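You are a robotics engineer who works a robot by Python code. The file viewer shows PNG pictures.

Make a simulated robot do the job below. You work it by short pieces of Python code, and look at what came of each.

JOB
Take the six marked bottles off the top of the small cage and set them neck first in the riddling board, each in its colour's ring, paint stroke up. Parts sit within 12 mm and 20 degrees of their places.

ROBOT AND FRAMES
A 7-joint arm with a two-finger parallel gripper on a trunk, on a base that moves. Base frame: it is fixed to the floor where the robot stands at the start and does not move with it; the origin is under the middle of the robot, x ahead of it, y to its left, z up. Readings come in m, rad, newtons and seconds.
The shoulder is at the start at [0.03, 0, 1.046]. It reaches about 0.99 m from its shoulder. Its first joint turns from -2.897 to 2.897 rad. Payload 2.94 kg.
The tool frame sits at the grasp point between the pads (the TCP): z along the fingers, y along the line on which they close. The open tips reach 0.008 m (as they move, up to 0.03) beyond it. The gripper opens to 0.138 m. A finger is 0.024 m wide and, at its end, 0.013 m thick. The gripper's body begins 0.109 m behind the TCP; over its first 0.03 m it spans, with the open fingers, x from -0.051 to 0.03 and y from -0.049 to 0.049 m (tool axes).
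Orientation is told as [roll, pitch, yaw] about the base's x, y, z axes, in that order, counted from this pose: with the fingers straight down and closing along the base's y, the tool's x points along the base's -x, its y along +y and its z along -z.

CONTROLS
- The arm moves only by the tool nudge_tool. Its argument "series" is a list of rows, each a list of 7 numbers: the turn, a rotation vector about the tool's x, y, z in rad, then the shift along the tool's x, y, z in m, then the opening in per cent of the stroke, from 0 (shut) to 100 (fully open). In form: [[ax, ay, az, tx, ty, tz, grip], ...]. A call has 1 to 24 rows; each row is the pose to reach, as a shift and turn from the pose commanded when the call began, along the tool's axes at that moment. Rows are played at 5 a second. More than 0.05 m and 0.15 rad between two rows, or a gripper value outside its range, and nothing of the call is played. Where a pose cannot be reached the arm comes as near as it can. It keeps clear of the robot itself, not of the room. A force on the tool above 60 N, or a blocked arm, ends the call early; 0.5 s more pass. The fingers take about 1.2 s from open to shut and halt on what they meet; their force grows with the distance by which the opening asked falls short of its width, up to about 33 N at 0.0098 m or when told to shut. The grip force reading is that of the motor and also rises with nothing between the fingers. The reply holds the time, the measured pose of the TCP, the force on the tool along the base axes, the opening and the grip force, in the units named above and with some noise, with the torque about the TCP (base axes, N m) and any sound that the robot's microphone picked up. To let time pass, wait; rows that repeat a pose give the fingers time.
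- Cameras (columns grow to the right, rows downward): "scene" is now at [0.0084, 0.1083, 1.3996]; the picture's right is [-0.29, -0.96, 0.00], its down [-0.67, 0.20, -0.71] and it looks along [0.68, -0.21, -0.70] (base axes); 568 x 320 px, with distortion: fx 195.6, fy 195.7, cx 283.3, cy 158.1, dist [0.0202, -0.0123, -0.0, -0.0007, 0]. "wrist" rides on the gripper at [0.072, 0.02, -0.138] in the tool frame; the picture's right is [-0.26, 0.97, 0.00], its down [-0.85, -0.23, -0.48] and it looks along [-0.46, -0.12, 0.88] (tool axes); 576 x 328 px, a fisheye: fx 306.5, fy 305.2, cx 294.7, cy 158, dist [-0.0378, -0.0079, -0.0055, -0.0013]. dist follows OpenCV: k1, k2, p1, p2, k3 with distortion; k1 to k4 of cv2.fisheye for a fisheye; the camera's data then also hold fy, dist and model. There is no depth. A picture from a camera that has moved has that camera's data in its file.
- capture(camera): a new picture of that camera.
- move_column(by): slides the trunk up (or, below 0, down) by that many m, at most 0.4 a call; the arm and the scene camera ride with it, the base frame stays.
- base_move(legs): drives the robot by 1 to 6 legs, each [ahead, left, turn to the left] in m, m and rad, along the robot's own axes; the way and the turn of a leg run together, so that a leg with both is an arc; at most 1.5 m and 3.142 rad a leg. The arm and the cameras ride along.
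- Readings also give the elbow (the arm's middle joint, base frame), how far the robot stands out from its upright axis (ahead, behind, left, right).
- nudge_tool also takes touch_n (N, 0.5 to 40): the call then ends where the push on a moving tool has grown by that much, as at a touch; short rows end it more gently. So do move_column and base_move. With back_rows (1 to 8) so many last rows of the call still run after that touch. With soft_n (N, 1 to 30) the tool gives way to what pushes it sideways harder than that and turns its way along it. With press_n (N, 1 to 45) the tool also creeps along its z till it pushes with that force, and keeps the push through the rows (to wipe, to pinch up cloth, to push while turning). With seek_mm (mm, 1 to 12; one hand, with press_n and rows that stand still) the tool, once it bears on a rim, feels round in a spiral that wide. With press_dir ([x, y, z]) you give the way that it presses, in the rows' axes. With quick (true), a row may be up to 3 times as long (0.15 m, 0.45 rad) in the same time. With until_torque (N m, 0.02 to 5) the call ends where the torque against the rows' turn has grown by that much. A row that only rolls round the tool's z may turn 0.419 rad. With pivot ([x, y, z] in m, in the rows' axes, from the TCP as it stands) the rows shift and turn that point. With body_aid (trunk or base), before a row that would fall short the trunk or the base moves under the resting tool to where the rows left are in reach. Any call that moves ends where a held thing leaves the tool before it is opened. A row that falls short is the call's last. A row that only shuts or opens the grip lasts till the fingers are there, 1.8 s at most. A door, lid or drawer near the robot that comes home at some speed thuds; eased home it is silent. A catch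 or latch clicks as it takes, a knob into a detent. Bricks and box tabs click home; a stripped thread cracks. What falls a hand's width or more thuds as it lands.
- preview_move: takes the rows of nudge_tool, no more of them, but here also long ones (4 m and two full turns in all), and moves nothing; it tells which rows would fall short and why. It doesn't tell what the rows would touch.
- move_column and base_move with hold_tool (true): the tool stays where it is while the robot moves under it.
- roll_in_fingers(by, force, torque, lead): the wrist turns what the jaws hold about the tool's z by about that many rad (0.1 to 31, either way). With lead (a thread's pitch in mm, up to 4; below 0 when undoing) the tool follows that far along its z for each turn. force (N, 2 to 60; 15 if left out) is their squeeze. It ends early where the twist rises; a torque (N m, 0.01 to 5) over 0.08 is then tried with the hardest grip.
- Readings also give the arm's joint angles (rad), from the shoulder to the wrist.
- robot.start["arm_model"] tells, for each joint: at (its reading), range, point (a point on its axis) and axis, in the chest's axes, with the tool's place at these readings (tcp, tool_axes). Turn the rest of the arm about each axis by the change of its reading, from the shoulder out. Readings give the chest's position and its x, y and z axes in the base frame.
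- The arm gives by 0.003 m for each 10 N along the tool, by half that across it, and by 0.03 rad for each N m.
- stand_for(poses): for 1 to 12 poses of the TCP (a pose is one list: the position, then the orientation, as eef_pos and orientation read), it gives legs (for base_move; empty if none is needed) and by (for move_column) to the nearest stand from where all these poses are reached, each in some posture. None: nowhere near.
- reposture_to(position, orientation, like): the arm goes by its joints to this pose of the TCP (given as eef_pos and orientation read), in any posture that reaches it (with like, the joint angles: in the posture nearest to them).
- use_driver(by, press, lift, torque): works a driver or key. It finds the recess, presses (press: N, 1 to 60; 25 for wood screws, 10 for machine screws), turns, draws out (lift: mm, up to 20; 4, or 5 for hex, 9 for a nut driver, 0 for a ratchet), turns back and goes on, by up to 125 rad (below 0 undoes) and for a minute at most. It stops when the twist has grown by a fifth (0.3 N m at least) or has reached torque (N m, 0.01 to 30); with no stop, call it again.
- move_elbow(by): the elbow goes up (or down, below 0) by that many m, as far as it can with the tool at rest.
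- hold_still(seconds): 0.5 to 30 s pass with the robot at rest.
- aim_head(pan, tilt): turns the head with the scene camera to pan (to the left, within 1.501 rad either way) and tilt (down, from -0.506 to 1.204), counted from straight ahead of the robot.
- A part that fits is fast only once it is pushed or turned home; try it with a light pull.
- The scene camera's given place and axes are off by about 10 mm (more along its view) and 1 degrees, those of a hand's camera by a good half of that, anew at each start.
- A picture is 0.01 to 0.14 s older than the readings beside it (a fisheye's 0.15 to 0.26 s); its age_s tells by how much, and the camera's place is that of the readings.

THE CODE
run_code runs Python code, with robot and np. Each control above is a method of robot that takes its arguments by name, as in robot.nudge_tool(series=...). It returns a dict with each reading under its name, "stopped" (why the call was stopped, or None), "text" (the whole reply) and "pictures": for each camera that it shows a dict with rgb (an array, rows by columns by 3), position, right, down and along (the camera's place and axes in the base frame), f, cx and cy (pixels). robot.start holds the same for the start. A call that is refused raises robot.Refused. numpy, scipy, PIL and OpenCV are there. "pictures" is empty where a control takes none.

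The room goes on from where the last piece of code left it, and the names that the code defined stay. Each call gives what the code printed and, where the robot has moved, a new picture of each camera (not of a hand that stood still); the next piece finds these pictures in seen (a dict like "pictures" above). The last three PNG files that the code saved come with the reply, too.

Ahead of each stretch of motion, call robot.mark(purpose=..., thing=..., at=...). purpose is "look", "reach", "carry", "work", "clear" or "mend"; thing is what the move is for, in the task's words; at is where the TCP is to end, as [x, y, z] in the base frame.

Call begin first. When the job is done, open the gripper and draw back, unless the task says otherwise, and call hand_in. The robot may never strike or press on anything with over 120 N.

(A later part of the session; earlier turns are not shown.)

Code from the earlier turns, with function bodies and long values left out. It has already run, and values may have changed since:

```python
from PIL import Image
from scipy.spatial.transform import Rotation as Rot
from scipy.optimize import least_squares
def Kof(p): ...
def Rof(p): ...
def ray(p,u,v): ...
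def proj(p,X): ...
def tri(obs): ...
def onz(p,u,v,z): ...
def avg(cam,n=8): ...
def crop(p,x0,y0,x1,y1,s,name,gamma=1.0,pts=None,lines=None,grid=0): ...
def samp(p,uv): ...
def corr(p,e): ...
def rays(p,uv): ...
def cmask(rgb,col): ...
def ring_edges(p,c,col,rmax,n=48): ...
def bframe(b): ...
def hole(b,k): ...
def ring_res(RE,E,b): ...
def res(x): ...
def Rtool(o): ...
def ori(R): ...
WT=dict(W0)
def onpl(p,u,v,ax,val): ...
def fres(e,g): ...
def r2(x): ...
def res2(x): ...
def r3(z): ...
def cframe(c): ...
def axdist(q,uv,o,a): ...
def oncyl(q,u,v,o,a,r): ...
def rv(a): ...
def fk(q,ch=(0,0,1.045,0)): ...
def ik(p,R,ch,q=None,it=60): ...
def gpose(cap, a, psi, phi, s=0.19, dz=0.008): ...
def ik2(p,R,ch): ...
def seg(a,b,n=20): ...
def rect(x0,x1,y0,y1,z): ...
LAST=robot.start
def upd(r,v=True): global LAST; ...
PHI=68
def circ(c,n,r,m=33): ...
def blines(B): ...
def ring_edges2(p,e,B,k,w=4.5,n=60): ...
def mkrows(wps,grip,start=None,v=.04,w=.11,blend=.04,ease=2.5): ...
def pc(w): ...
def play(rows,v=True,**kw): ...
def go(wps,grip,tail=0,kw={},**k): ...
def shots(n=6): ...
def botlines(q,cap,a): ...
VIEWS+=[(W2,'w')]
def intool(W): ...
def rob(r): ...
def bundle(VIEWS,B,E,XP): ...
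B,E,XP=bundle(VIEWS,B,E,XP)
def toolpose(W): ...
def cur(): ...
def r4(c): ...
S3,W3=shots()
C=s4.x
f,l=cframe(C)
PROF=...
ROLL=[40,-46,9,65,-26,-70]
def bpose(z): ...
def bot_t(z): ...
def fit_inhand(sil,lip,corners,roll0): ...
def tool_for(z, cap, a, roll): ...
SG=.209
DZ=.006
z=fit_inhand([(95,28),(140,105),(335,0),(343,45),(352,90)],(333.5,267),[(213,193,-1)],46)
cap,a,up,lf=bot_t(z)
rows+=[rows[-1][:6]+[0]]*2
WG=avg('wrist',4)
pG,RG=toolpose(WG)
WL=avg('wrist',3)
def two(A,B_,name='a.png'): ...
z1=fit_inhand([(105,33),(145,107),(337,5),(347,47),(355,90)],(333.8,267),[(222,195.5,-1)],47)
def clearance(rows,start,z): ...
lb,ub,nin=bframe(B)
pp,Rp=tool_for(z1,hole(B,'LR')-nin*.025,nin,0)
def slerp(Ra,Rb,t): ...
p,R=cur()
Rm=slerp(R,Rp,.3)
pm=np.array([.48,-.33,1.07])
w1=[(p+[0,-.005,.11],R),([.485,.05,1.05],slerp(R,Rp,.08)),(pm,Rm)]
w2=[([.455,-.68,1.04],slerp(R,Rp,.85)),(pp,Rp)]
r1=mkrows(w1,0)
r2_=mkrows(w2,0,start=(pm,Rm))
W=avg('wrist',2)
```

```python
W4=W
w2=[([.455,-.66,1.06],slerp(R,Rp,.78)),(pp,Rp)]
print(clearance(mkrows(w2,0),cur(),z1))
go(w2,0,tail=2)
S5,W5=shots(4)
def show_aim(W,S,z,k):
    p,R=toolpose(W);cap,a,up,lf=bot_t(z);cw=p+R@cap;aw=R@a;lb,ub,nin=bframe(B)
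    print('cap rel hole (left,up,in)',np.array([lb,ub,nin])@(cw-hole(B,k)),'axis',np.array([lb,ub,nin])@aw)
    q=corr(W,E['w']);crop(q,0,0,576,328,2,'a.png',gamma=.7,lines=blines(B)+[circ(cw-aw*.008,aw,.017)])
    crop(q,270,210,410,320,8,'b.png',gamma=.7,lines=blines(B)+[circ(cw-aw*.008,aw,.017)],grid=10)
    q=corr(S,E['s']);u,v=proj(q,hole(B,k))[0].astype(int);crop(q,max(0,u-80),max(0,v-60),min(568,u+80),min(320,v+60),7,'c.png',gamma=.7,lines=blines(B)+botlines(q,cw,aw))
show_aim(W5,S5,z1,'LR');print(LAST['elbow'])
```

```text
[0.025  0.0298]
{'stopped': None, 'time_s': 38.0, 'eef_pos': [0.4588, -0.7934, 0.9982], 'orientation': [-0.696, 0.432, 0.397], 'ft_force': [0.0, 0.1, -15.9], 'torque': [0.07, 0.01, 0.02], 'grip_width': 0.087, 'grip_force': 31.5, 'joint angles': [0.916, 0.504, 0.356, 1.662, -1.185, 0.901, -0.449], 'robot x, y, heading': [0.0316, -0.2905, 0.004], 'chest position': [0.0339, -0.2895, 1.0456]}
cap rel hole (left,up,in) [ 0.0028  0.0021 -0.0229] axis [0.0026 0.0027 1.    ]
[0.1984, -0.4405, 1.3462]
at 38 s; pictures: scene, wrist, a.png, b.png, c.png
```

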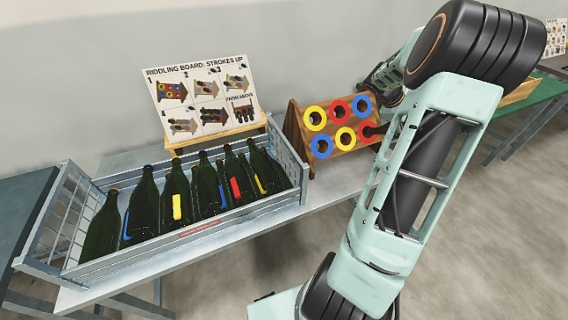

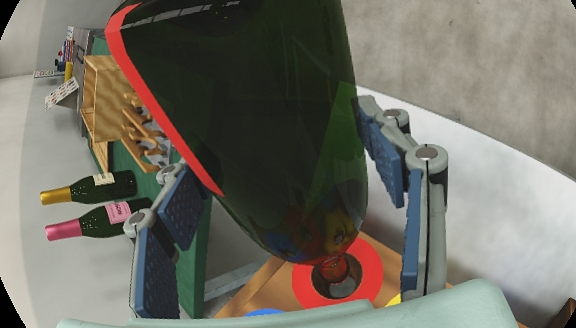

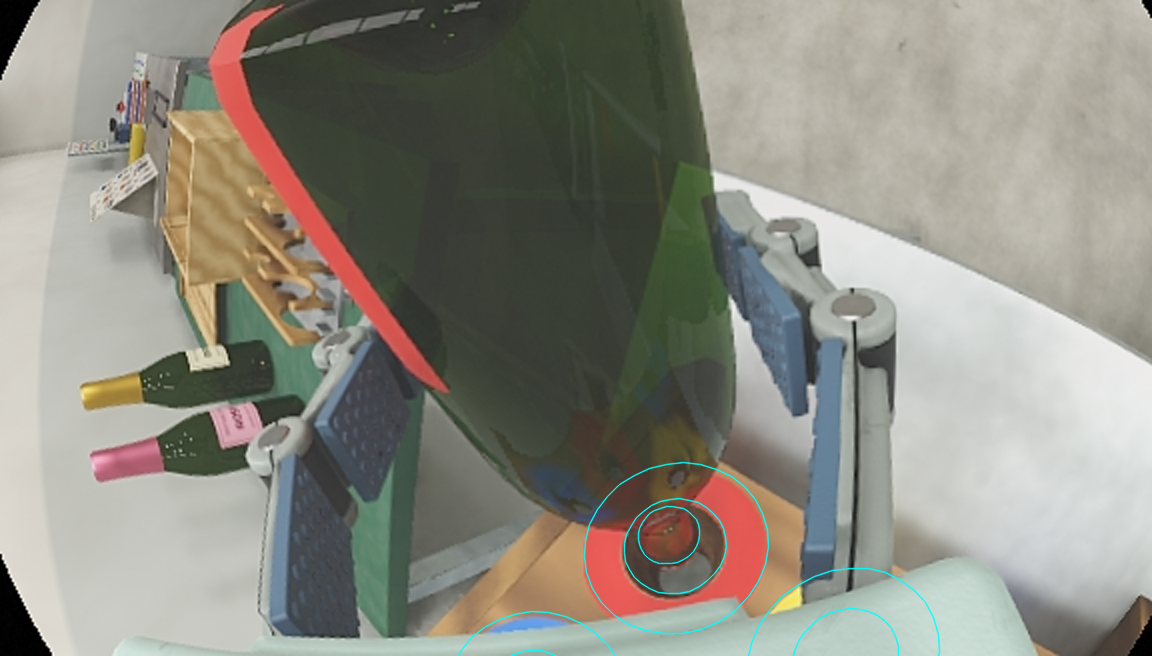

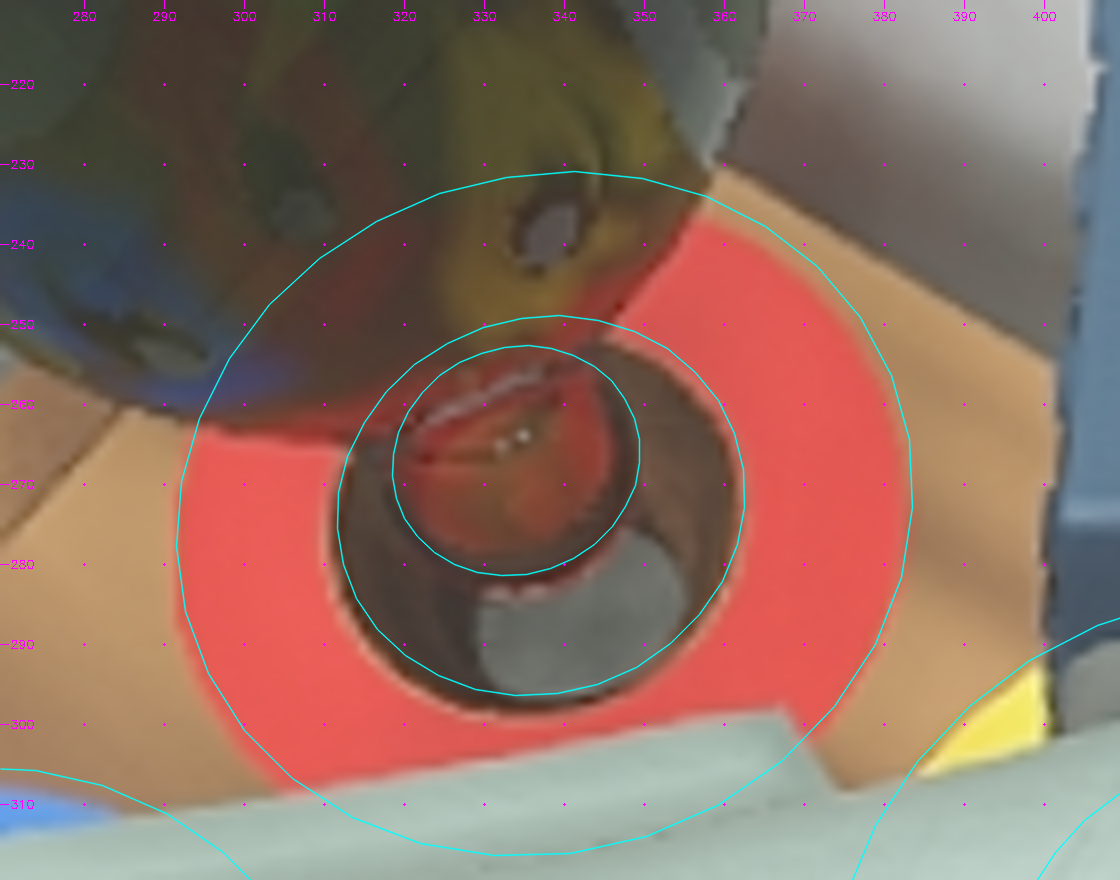

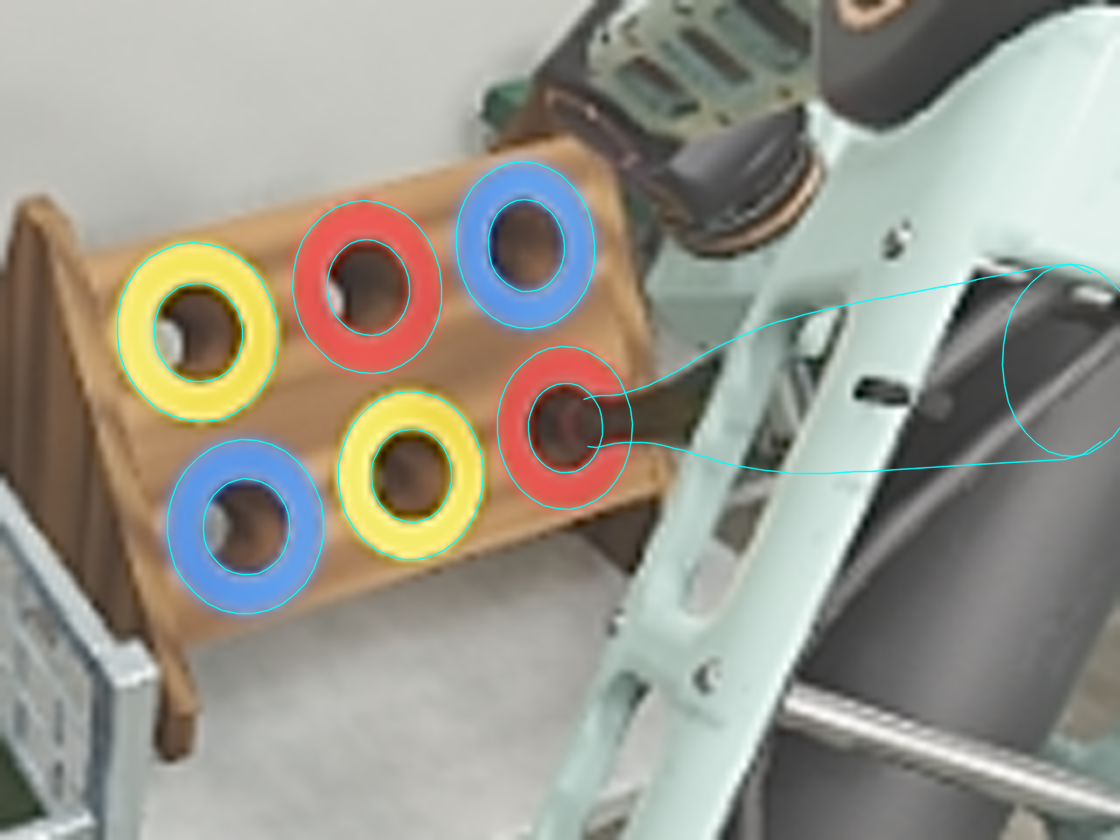

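```python
def local_hole(W,k):
    Bl=B.copy();lb,ub,nin=bframe(B)
    for it in range(2):
        I,O=ring_edges2(W,E['w'],Bl,k,w=6 if it==0 else 4)
        def r(d):
            b=B.copy();b[:3]+=lb*d[0]+ub*d[1];return ring_res([(W,'w',k,I,O)],E,b)
        s=least_squares(r,[0,0],loss='soft_l1');Bl=B.copy();Bl[:3]+=lb*s.x[0]+ub*s.x[1]
    print('ring offset',s.x,len(I),len(O),s.fun.std().round(2));return hole(Bl,k)
def where(z,h):
    p,R=cur();cap,a,up,lf=bot_t(z);M=np.array(bframe(B));print('cap',M@(p+R@cap-h),'axis',M@R@a,'F',(M@LAST['ft_force']).round(1),'T',M@LAST['torque'])
hL=local_hole(W5,'LR')
w=[tool_for(z1,hL+nin*d,nin,0) for d in(0.0,.112)]
go(w,0,kw=dict(touch_n=6),v=.01,blend=.01)
where(z1,hL);print(np.array(bframe(B))@[0,0,-16])
S6,W6=shots(3);show_aim(W6,S6,z1,'LR')
```

```text
ring offset [0.0011 0.0027] 32 29 0.24
{'stopped': "stopped in row 16: the force on the tool changed by as much as was asked; the commanded pose now lies on the row's line, as far along as the tool got", 'time_s': 44.3, 'eef_pos': [0.5596, -0.7845, 0.9139], 'orientation': [-0.694, 0.435, 0.385], 'ft_force': [0.4, -4.1, -14.2], 'torque': [0.19, 0.1, -0.02], 'grip_width': 0.087, 'grip_force': 32.1, 'joint angles': [0.721, 0.822, 0.304, 1.363, -1.232, 0.991, -0.351], 'robot x, y, heading': [0.0317, -0.2905, 0.004], 'chest position': [0.0341, -0.2897, 1.0456]}
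cap [-0.003  -0.0024  0.1089] axis [-0.0058 -0.0009  1.    ] F [ -4.1 -10.9   9.1] T [0.0804 0.1131 0.1651]
[  0.     -12.2291  10.3174]
cap rel hole (left,up,in) [-0.0019  0.0003  0.1089] axis [-0.0058 -0.0009  1.    ]
at 44 s; pictures: scene, wrist, a.png, b.png, c.png
```

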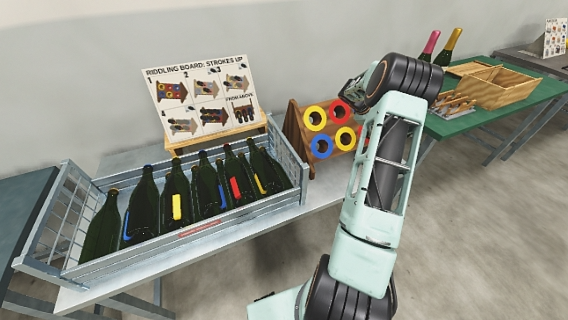

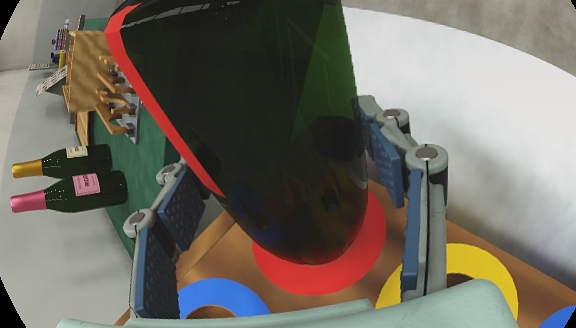

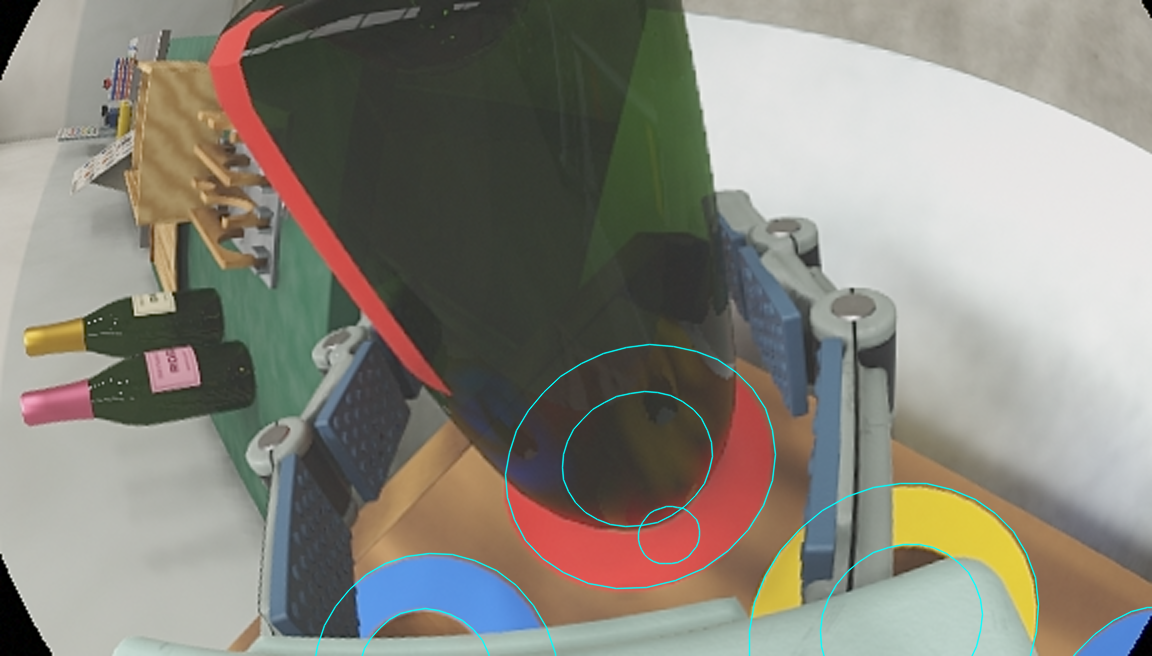

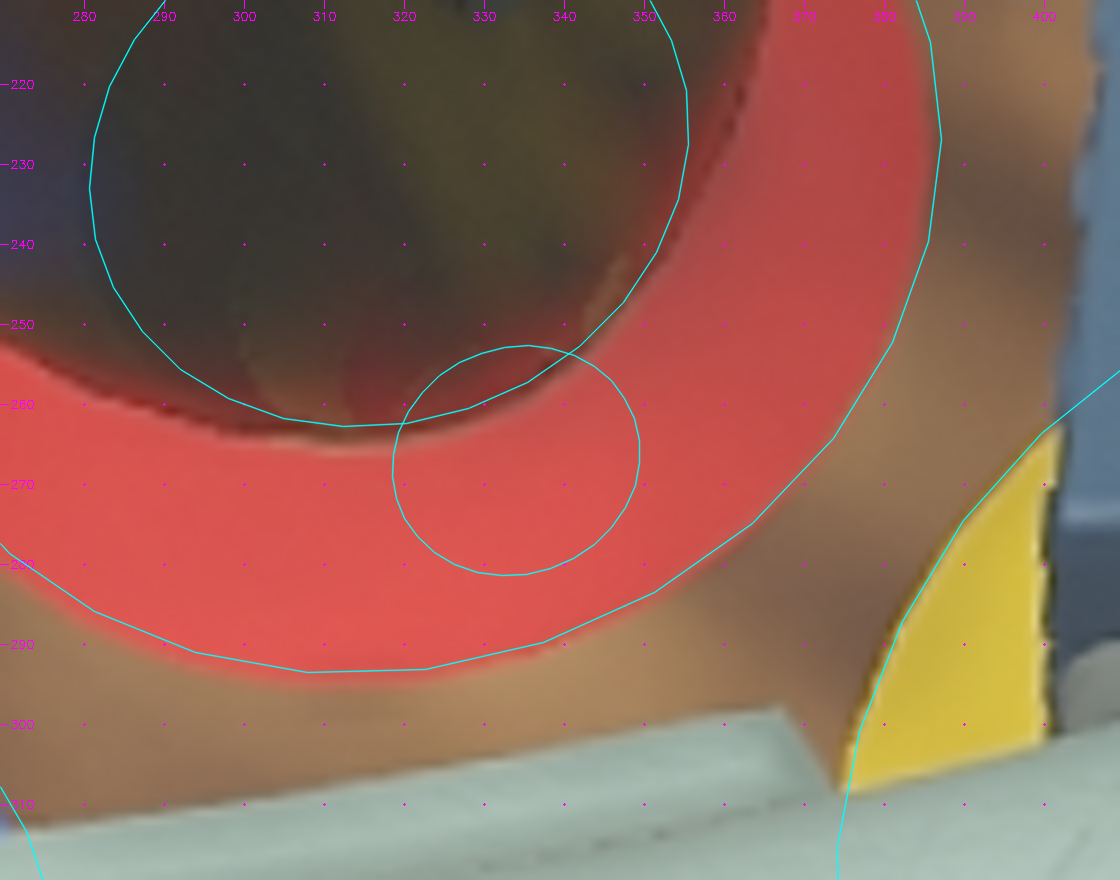

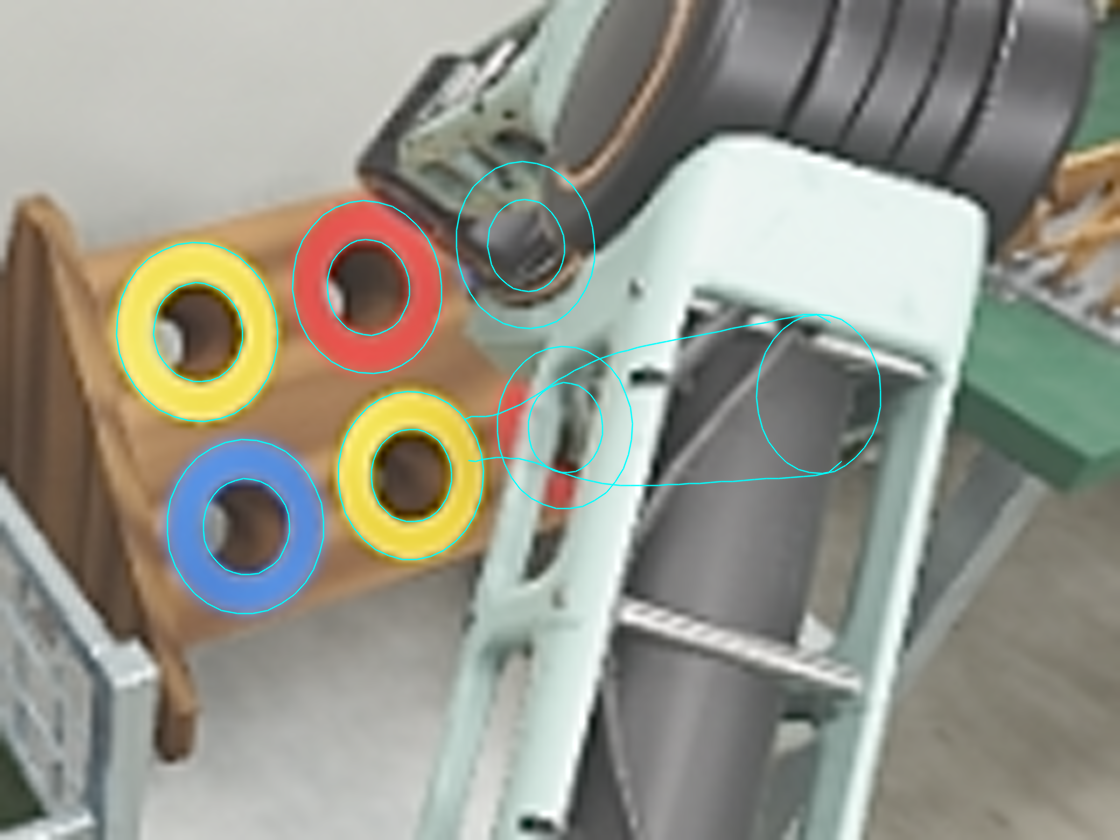

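```python
def rel(dw,grip,n=2,rot=(0,0,0),**kw):
    p,R=cur();row=np.r_[R.T@np.array(rot,float),R.T@np.array(dw,float)]
    return upd(robot.nudge_tool(series=[list((row*(i+1)/n).round(5))+[grip] for i in range(n)]+[list(row.round(5))+[grip]]*2,**kw))
rel(-lb*.0015+nin*.007,0,n=3,touch_n=10)
where(z1,hL)
```

```text
{'stopped': "stopped in row 4: the force on the tool changed by as much as was asked; the commanded pose now lies on the row's line, as far along as the tool got", 'time_s': 45.5, 'eef_pos': [0.5595, -0.784, 0.9133], 'orientation': [-0.696, 0.437, 0.391], 'ft_force': [-1.4, -2.0, -11.5], 'torque': [0.05, 0.14, -0.13], 'grip_width': 0.087, 'grip_force': 32.5, 'joint angles': [0.723, 0.824, 0.302, 1.361, -1.232, 0.986, -0.358], 'robot x, y, heading': [0.0317, -0.2905, 0.004], 'chest position': [0.0339, -0.2894, 1.0456]}
cap [-0.0032 -0.0017  0.1091] axis [ 0.0007 -0.0011  1.    ] F [-1.8 -9.8  6.2] T [ 0.1343 -0.0582  0.1326]
at 46 s; pictures: scene, wrist
```

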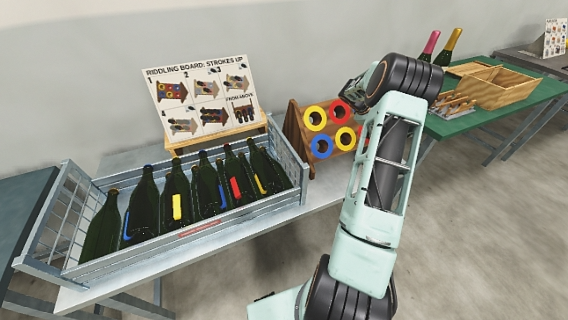

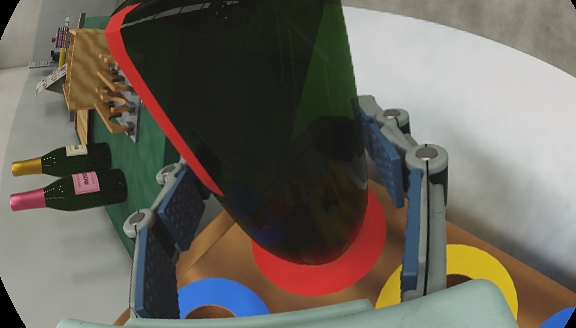

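```python
def release(name,wopen=.106):
    p,R=cur();robot.mark(purpose='clear',thing=name,at=(p-R[:,2]*.1).round(3).tolist())
    d=np.r_[R.T@(-lb*.02),R.T@(-ub*.003+nin*.002)]
    rows=[list((d*.5).round(5))+[0],list(d.round(5))+[0],list(d.round(5))+[pc(.091)],list(d.round(5))+[pc(wopen)],list(d.round(5))+[pc(wopen)]]
    r=upd(robot.nudge_tool(series=rows));print(r['text'][-300:])
release('left red bottle')
where(z1,hL)
W7=avg('wrist',3);two(W6,W7)
```

```text
{'stopped': None, 'time_s': 47.7, 'eef_pos': [0.5605, -0.7862, 0.9087], 'orientation': [-0.699, 0.418, 0.392], 'ft_force': [0.5, -1.3, 0.2], 'torque': [-0.01, 0.01, 0.03], 'grip_width': 0.1059, 'grip_force': 0.1, 'joint angles': [0.724, 0.826, 0.297, 1.374, -1.239, 0.963, -0.335], 'robot x, y, heading': [0.0316, -0.2905, 0.004], 'chest position': [0.035, -0.2892, 1.0463]}
 [4.538, -2.618]
trunk travel left (down, up): [-0.266, 0.188]
robot x, y, heading: [0.0316, -0.2905, 0.004]
stands out: [0.583, 0.283, 0.283, 0.557]
chest position: [0.035, -0.2892, 1.0463]
chest axes: [[1.0, 0.0, -0.0001], [0.0, 1.0, 0.0001], [0.0001, -0.0001, 1.0]]
head pan, tilt: [-0.293, 0.778]
cap [-0.003  -0.0029  0.1135] axis [-0.0001  0.0163  0.9999] F [-1.3  0.4  0.2] T [ 0.011   0.0172 -0.0262]
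at 48 s; pictures: scene, wrist, a.png
```

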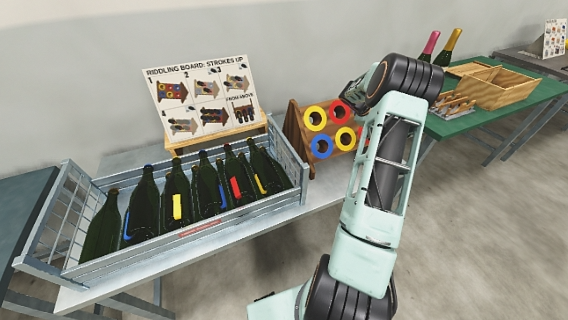

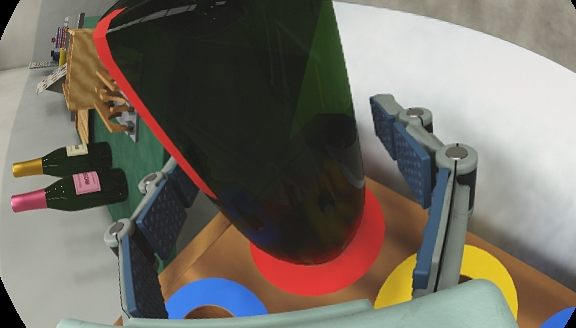

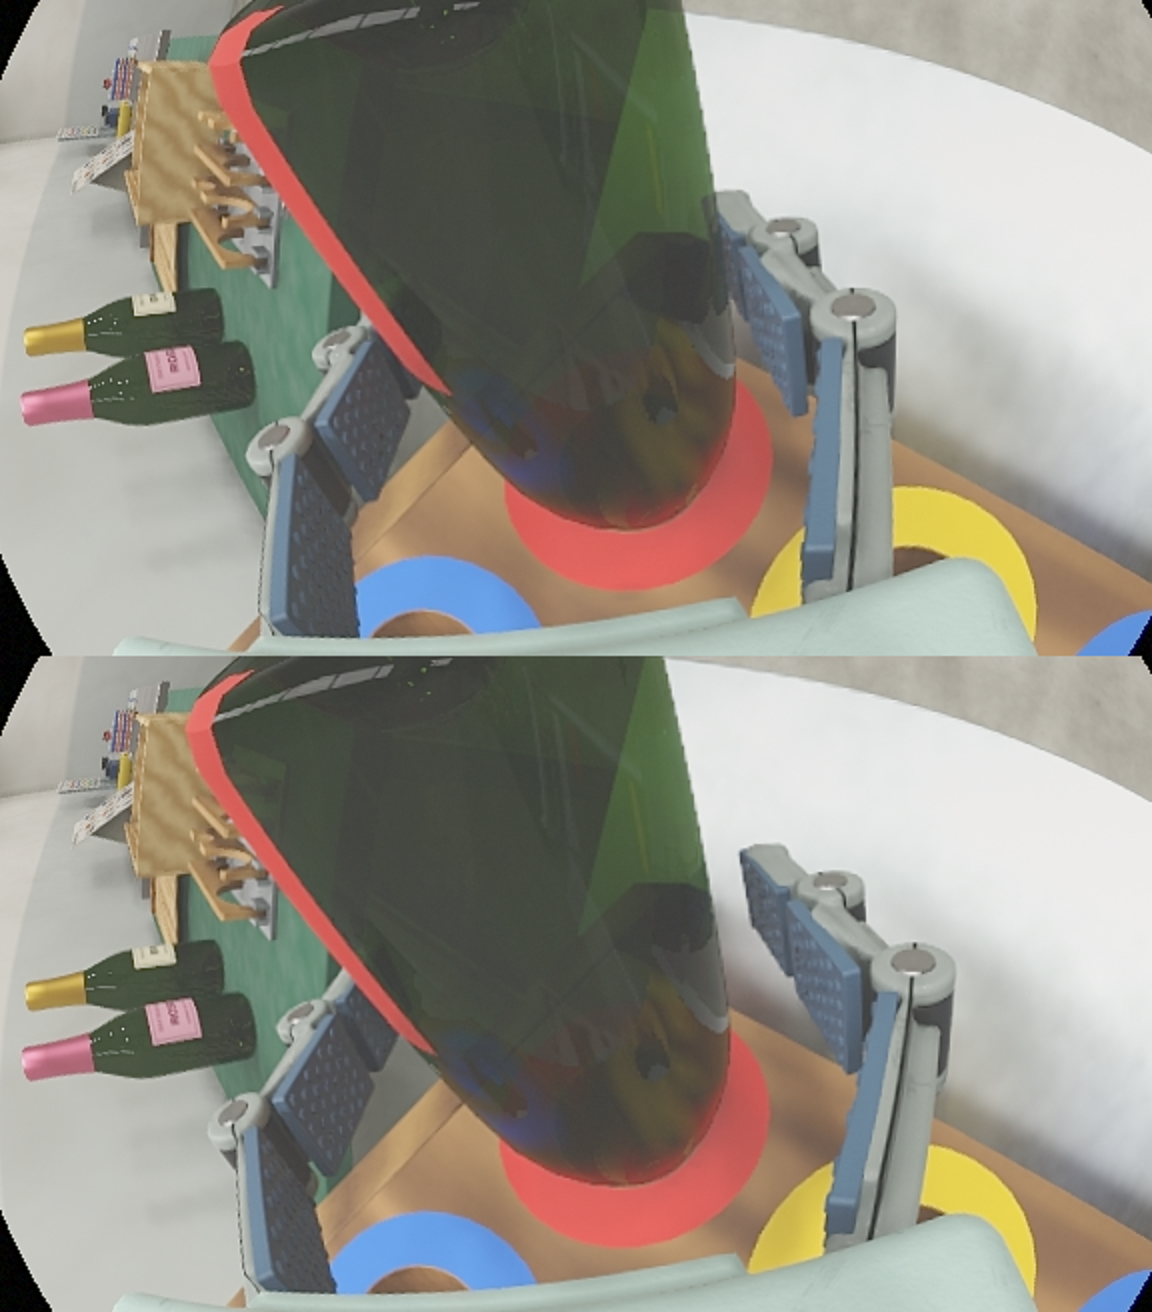

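```python
SG=.209;DZ=.0115
p,R=cur();pg,Rg=gpose(C[:3]-l*C[4],f,-4,PHI,SG,DZ)
pm=np.array([.525,-.58,1.06])
go([(p-R[:,2]*.10,R),(pm,slerp(R,Rg,.25))],pc(.106),blend=.03)
S8,W8=shots(3)
robot.mark(purpose='reach',thing='left blue bottle',at=pg.round(3).tolist())
go([([.50,-.33,1.06],slerp(R,Rg,.65)),(pg+[0,-.07,.13],Rg),(pg+[0,.004,.075],Rg)],[pc(.106),pc(.0925),pc(.0925)],tail=2,v=.046)
S9,W9=shots(4);print(LAST['elbow'])
def show_pick(W,i,name='a.png'):
    q=corr(W,E['w']);crop(q,60,0,480,260,3,name,gamma=.5,grid=20,lines=sum([botlines(q,C[:3]-l*j*C[4],f)[:2] for j in(i,)],[]))
show_pick(W9,1)
q=corr(S9,E['s']);crop(q,290,70,450,190,7,'b.png',gamma=.7,lines=botlines(q,hole(B,'LR')+nin*.109,nin))
crop(W8,0,0,576,328,2,'c.png',gamma=.7)
```

```text
{'stopped': None, 'time_s': 49.9, 'eef_pos': [0.5265, -0.5803, 1.0619], 'orientation': [-0.56, 0.209, 0.369], 'ft_force': [0.0, -0.2, 1.0], 'torque': [0.02, 0.0, 0.03], 'grip_width': 0.1059, 'grip_force': 0.1, 'joint angles': [0.698, 0.321, 0.501, 1.651, -0.805, 1.157, -0.342], 'robot x, y, heading': [0.0316, -0.2905, 0.004], 'chest position': [0.0349, -0.2891, 1.0464]}
{'stopped': None, 'time_s': 54.1, 'eef_pos': [0.4926, 0.1643, 0.9272], 'orientation': [-0.075, -0.383, 0.121], 'ft_force': [-0.4, -0.2, 0.1], 'torque': [0.02, 0.01, -0.02], 'grip_width': 0.0922, 'grip_force': 0.0, 'joint angles': [-0.49, 0.747, 0.738, 1.438, -0.953, 1.119, 1.382], 'robot x, y, heading': [0.0316, -0.2905, 0.004], 'chest position': [0.0349, -0.2892, 1.0462]}
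[0.2865, -0.1424, 1.2912]
at 54 s; pictures: scene, wrist, a.png, b.png, c.png
```

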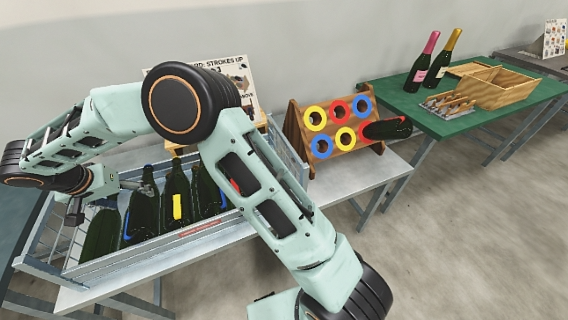

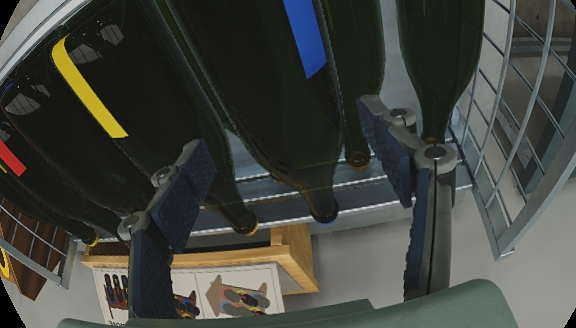

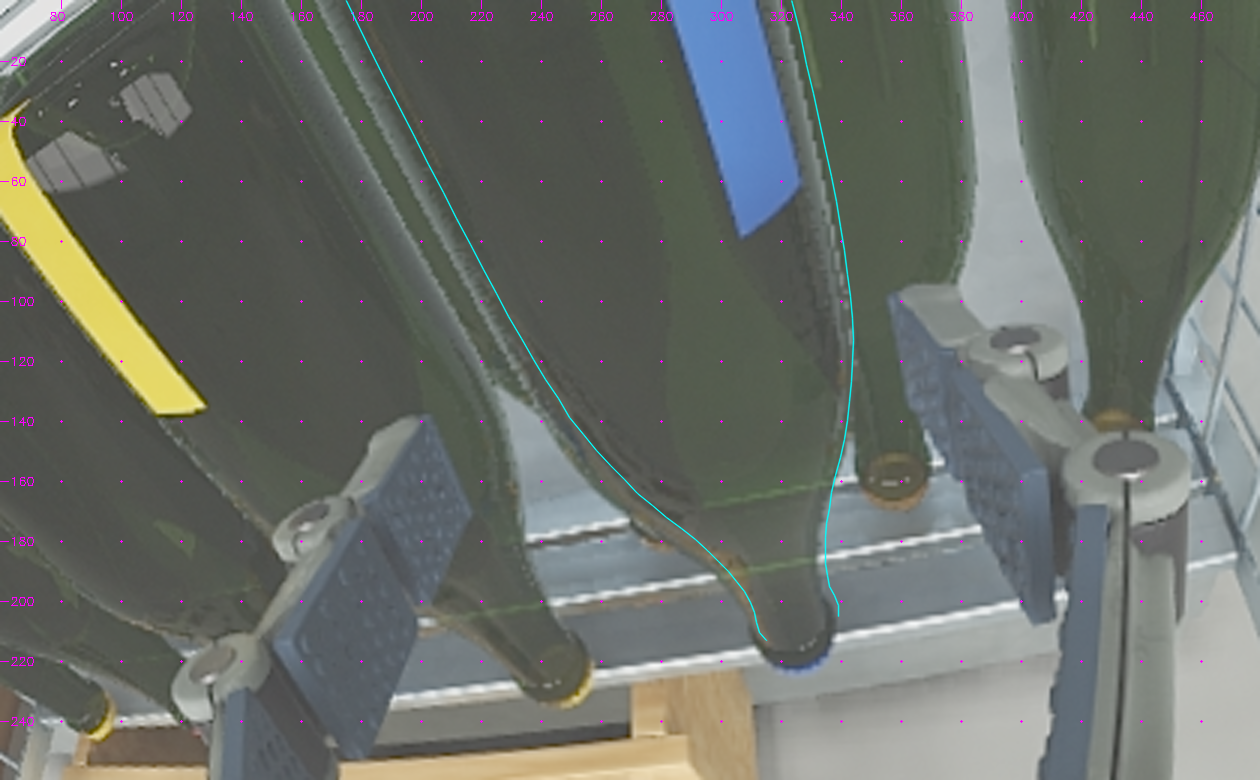

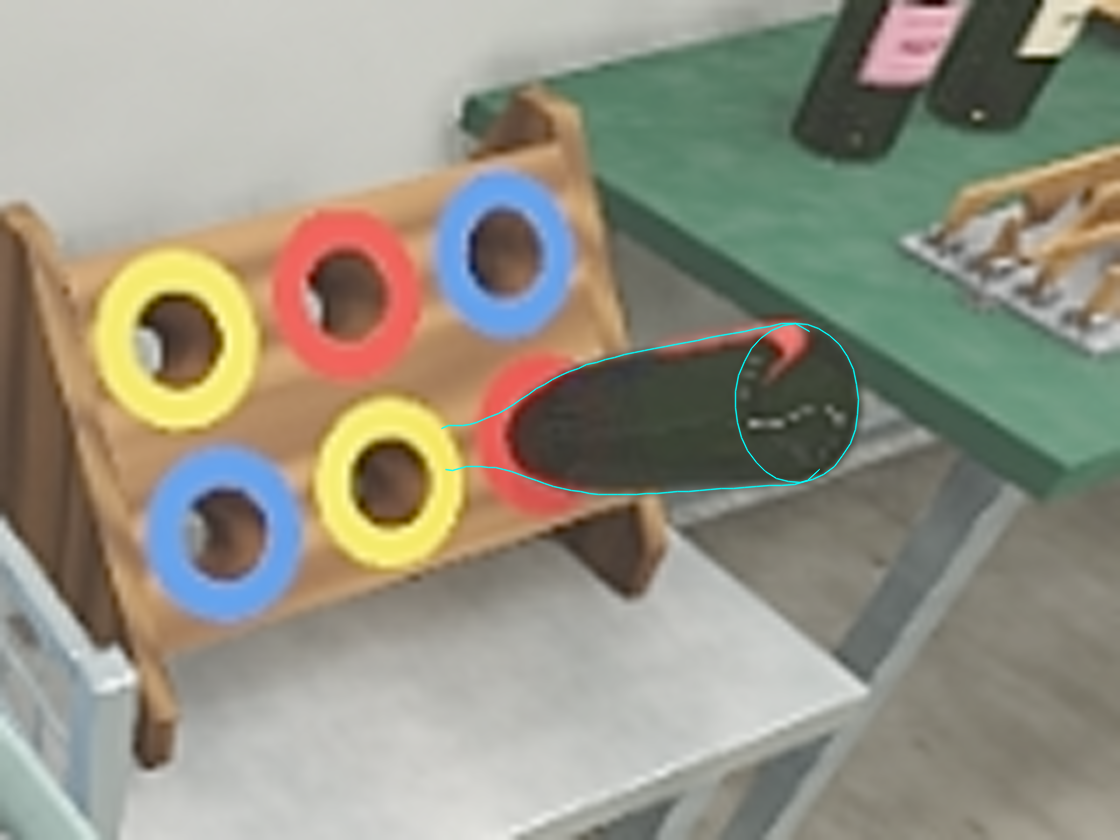

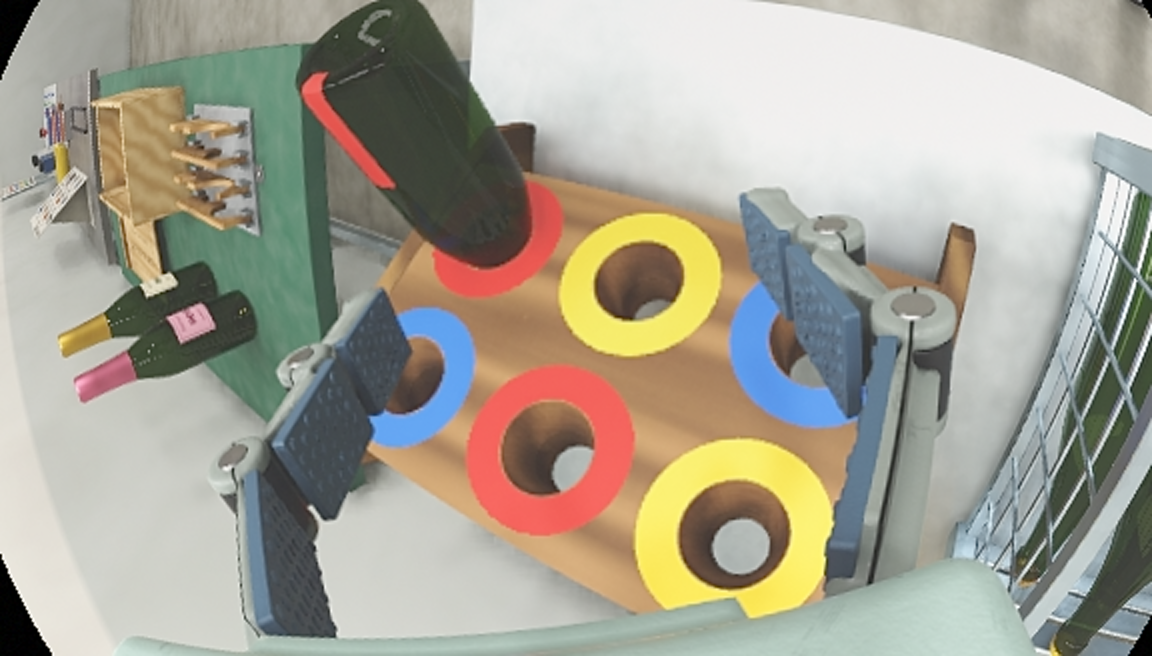

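```python
q=corr(W8,E['w']);print('LR roll',[oncyl(q,*u,hole(B,'LR')+nin*.109,nin,.0445) for u in[(198.5,93),(162,44)]])
VIEWS+=[(W4,'w'),(W5,'w'),(W6,'w'),(W8,'w')]
B_,E_,XP_=bundle(VIEWS,B,E,XP)
def fit_cage(W,i,sil,lip,corners,e=None):
    q=corr(W,E['w'] if e is None else e);o0=C[:3]-l*i*C[4];zz=np.array([0,0,1.])
    def r(z):
        cap=o0+f*z[0]+l*z[1]+zz*z[2];D,s,t=axdist(q,sil,cap,f);o=[(np.abs(D)-np.interp(-s,*PROF.T))/t*306/1.5,(proj(q,cap-f*.008)[0]-lip)/2,[z[2]/.002,(z[3]-ROLL[i])/5]]
        for u,v,sg in corners:
            an=np.radians(z[3]+sg*14);o.append((proj(q,cap-f*.2225+.0445*(zz*np.cos(an)-l*np.sin(an)))[0]-(u,v))/1.5)
        return np.concatenate(o)
    s=least_squares(r,[0,0,0,ROLL[i]]);print(i,s.x,s.fun.round(1));return o0+f*s.x[0]+l*s.x[1]+zz*s.x[2]
for e in(E['w'],E_['w']):
    fit_cage(W3,0,[(173.5,0),(184,21),(205,60),(320.5,0),(324.5,20),(329,40)],(319.8,195.5),[(229.5,64.5,-1)],e)
    fit_cage(W9,1,[(167,0),(196,60),(217,100),(320,0),(325,20),(334.5,60)],(324,209.5),[(307,79,1),(326,62,-1)],e)
    fit_cage(W9,2,[(154,0),(189,60),(211,100),(113,140),(130,160)],(244.5,222.5),[(128,135,-1)],e)
```

```text
LR roll [(-0.2237, -16.5), (-0.309, -23.1)]
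sd [0.0039 0.0026 0.0022 0.0023 0.0031 0.0019 0.0022 0.0015 0.0014 0.0003 0.0006 0.0009 0.0009 0.0009 0.0012 0.0016 0.0026 0.0003 0.0003 0.0001 0.0001]
{'s': array([-0.0036, -0.0025,  0.0146,  0.008 , -0.0073, -0.0203]), 'w': array([0.0003, 0.0051, 0.0032, 0.006 , 0.0024, 0.0025])} [ 0.6618 -0.6563  0.8908  0.1017  0.8731  0.1252  0.1252  0.0306  0.0551] [ 5.8288 50.0224] [ 0.0116  0.0115  0.0082 -0.0249 -0.0313 -0.0642  0.0699]
[[-0.0001 -0.0001  0.0002 -0.0001  0.      0.    ]
 [-0.0012  0.0012 -0.0012  0.0007  0.0004  0.0003]
 [ 0.      0.      0.0002  0.0002 -0.0001 -0.0001]
 [-0.0003 -0.      0.0012 -0.0002  0.0002  0.    ]
 [-0.001  -0.0019 -0.0011 -0.0004  0.0002 -0.0005]
 [-0.0006  0.     -0.0002  0.      0.0004 -0.    ]
 [ 0.0012  0.0021  0.0001  0.0009 -0.0005  0.0002]
 [ 0.0007 -0.0005  0.0001 -0.0003 -0.0005  0.0002]
 [-0.0001 -0.0002  0.0003 -0.0001  0.0005 -0.0004]
 [ 0.0006 -0.0003 -0.0015  0.0001 -0.0009  0.0004]]
0 [-0.0008 -0.0009  0.0011 39.7994] [ 0.4  0.2 -0.6  0.2 -0.2 -0.2 -0.6 -1.3  0.6 -0.   0.   0.4]
1 [  0.0013  -0.0035   0.0013 -48.0383] [-0.7  0.5  0.9  0.1  0.2  0.5 -0.3 -0.8  0.7 -0.4 -0.4  0.8  0.7 -0.7]
2 [ 0.0005 -0.0036  0.0023 13.0991] [-1.   0.8  0.7  0.   0.7 -0.9 -1.1  1.2  0.8  0.4  0.2]
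0 [-0.0006 -0.0009  0.0011 39.7805] [ 0.4  0.2 -0.7  0.1 -0.3 -0.2 -0.8 -1.4  0.5 -0.   0.   0.4]
1 [  0.0014  -0.0035   0.0013 -48.0538] [-0.7  0.4  0.8 -0.   0.1  0.5 -0.5 -1.   0.6 -0.4 -0.4  0.9  0.8 -0.7]
2 [ 0.0008 -0.0034  0.0023 13.0387] [-1.   0.8  0.7 -0.   0.6 -1.  -1.3  1.2  0.8  0.4  0.3]
at 54 s; pictures: none, as the robot has not moved
```

```python
B,E,XP=B_,E_,XP_;WC=corr(WT,E['w']);lb,ub,nin=bframe(B)
cap2=fit_cage(W9,1,[(167,0),(196,60),(217,100),(320,0),(325,20),(334.5,60)],(324,209.5),[(307,79,1),(326,62,-1)])
def descend(cap,psi,offy,w,dz=.011):
    pg,Rg=gpose(cap+l*.001,f,psi,PHI,SG,dz);pg=pg+Rg[:,1]*offy;upv=rv(f*np.radians(psi))@[0,0,1.]
    r=go([(pg+upv*.045,Rg),(pg,Rg)],pc(w),kw=dict(touch_n=6),v=.012,blend=.01,tail=1);print('off',Rg.T@(cur()[0]-pg));return r
descend(cap2,-4,.0008,.0925)
W=avg('wrist',3);crop(W,80,0,400,300,4,'a.png',gamma=.5,grid=20)
```

```text
1 [  0.0014  -0.0035   0.0013 -48.0538] [-0.7  0.4  0.8 -0.   0.1  0.5 -0.5 -1.   0.6 -0.4 -0.4  0.9  0.8 -0.7]
{'stopped': None, 'time_s': 57.5, 'eef_pos': [0.4966, 0.1594, 0.8542], 'orientation': [-0.081, -0.383, 0.131], 'ft_force': [-0.8, 1.2, 0.4], 'torque': [-0.04, 0.02, -0.03], 'grip_width': 0.0922, 'grip_force': 0.0, 'joint angles': [-0.52, 0.827, 0.656, 1.503, -1.028, 0.993, 1.466], 'robot x, y, heading': [0.0316, -0.2905, 0.004], 'chest position': [0.0349, -0.2889, 1.0462]}
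off [-0.0008 -0.0003 -0.    ]
at 58 s; pictures: scene, wrist, a.png
```

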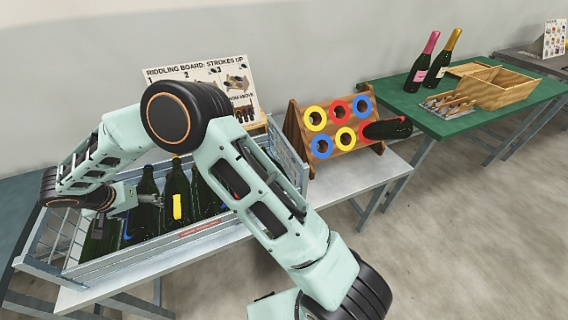

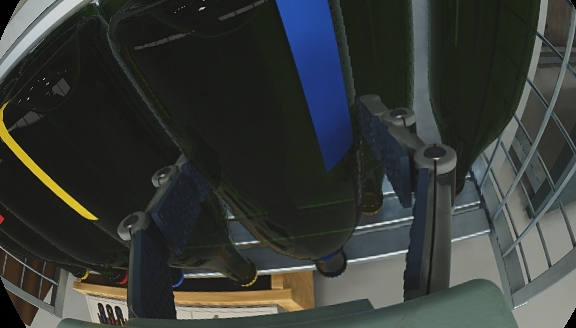

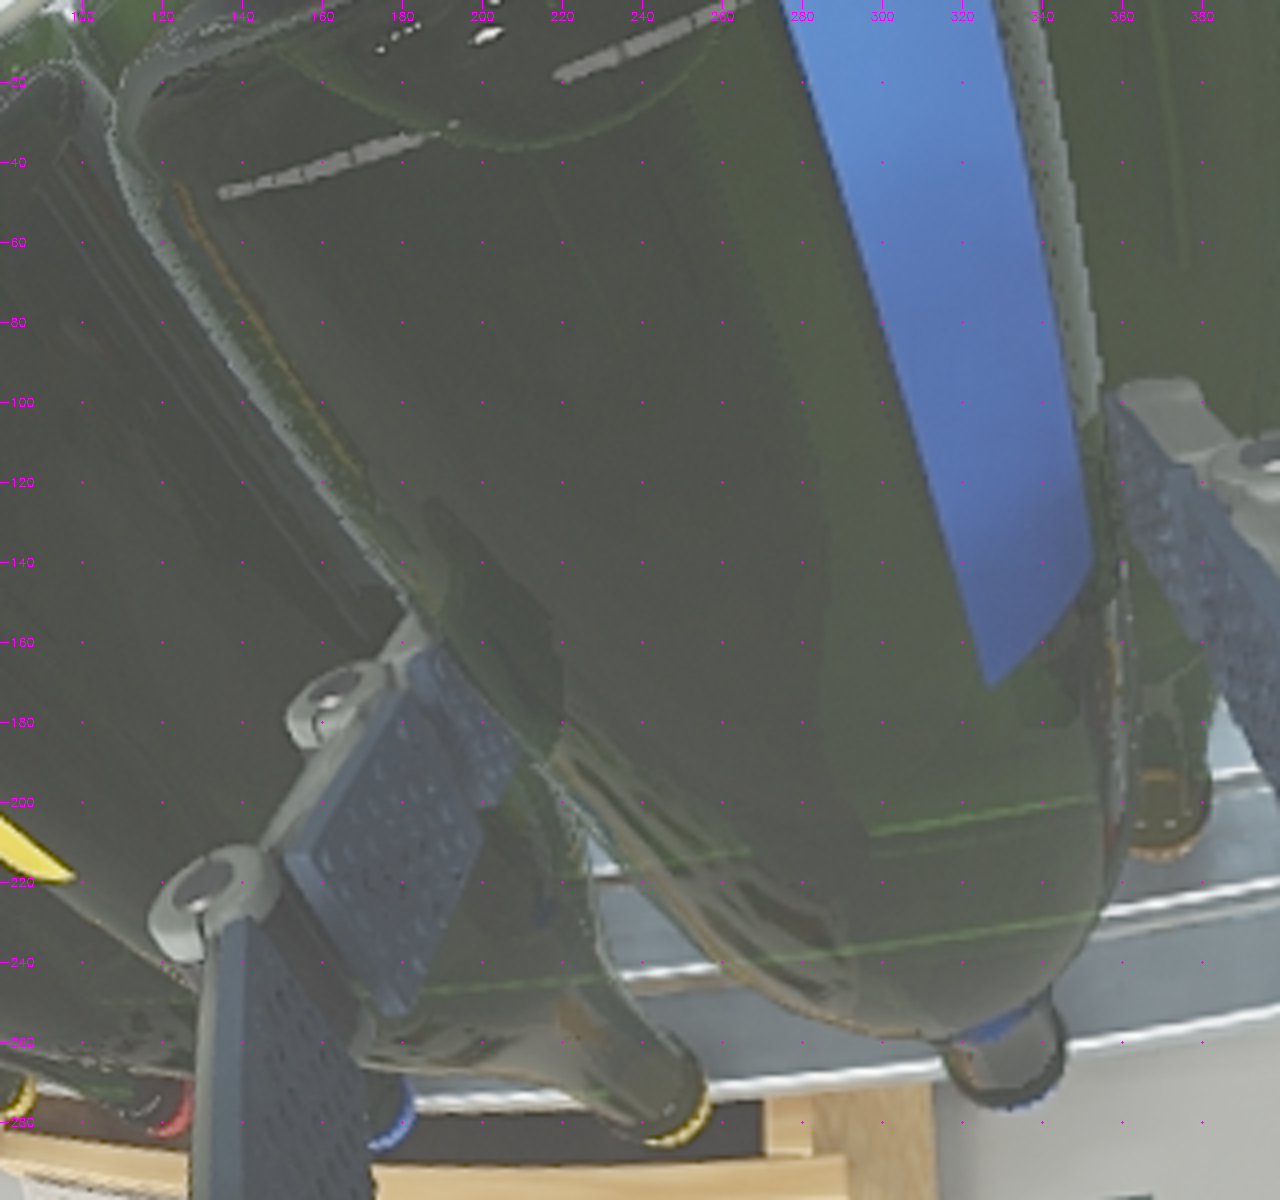

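```python
z2=fit_inhand([(117,60),(142,100),(177,147),(340,0),(349,60),(354,90)],(331,261.5),[(327.5,172,1),(353,141,-1)],-44)
def grip_lift(name,k,z,psi):
    upd(robot.nudge_tool(series=[[0,0,0,0,0,0,0]]*2))
    WG=avg('wrist',2);pG,RG=toolpose(WG)
    robot.mark(purpose='carry',thing=name,at=tool_for(z,hole(B,k)+nin*.109,nin,0)[0].round(3).tolist())
    go([(pG+rv(f*np.radians(psi))@[0,0,.035],RG)],0,v=.02,tail=2)
    WL=avg('wrist',2)
    arm=np.array(LAST['torque'])@l/16-(RG[:,2]@f)*.012
    print('load ahead of pads',arm);return WG,WL,(abs(arm)<.008 and LAST['ft_force'][2]<-15)
WG,WL,ok=grip_lift('left blue bottle','LB',z2,-4);two(WG,WL)
pp,Rp=tool_for(z2,hole(B,'LB')-nin*.025,nin,0);p,R=cur()
w1=[(p+[-.005,-.005,.10],R),([.47,-.03,1.06],slerp(R,Rp,.12)),([.44,-.36,1.085],slerp(R,Rp,.5)),([.43,-.50,1.05],slerp(R,Rp,.85)),(pp,Rp)]
r1=mkrows(w1,0,v=.046,w=.13);print(ok,pp,len(r1),clearance(r1,(p,R),z2),robot.preview_move(series=r1[:24])['text'])
```

```text
phi 67.9 yaw -0.0 roll -44.2  crosses pad centre line at s=0.2068 z=0.0134 y=-0.0014 [-0.  -1.4 -0.1 -0.4  0.6  0.4  0.7 -0.5 -0.3 -0.  -0.  -0.5  1.2  1.  -1.1]
{'stopped': None, 'time_s': 58.5, 'eef_pos': [0.4963, 0.1589, 0.8544], 'orientation': [-0.081, -0.383, 0.131], 'ft_force': [-2.3, 0.9, -0.8], 'torque': [-0.01, -0.04, -0.01], 'grip_width': 0.0872, 'grip_force': 31.6, 'joint angles': [-0.52, 0.826, 0.656, 1.504, -1.028, 0.99, 1.468], 'robot x, y, heading': [0.0316, -0.2905, 0.004], 'chest position': [0.0347, -0.2891, 1.0462]}
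{'stopped': None, 'time_s': 60.5, 'eef_pos': [0.4967, 0.1613, 0.8907], 'orientation': [-0.077, -0.376, 0.131], 'ft_force': [-0.8, 0.1, -16.0], 'torque': [0.0, 0.05, 0.01], 'grip_width': 0.0872, 'grip_force': 31.9, 'joint angles': [-0.494, 0.791, 0.705, 1.473, -0.988, 1.052, 1.414], 'robot x, y, heading': [0.0316, -0.2905, 0.004], 'chest position': [0.035, -0.2881, 1.0466]}
load ahead of pads -0.0014037267810727318
True [ 0.4357 -0.5612  1.0025] 21 [0.025  0.0178] every row is in reach
at 60 s; pictures: scene, wrist, a.png
```

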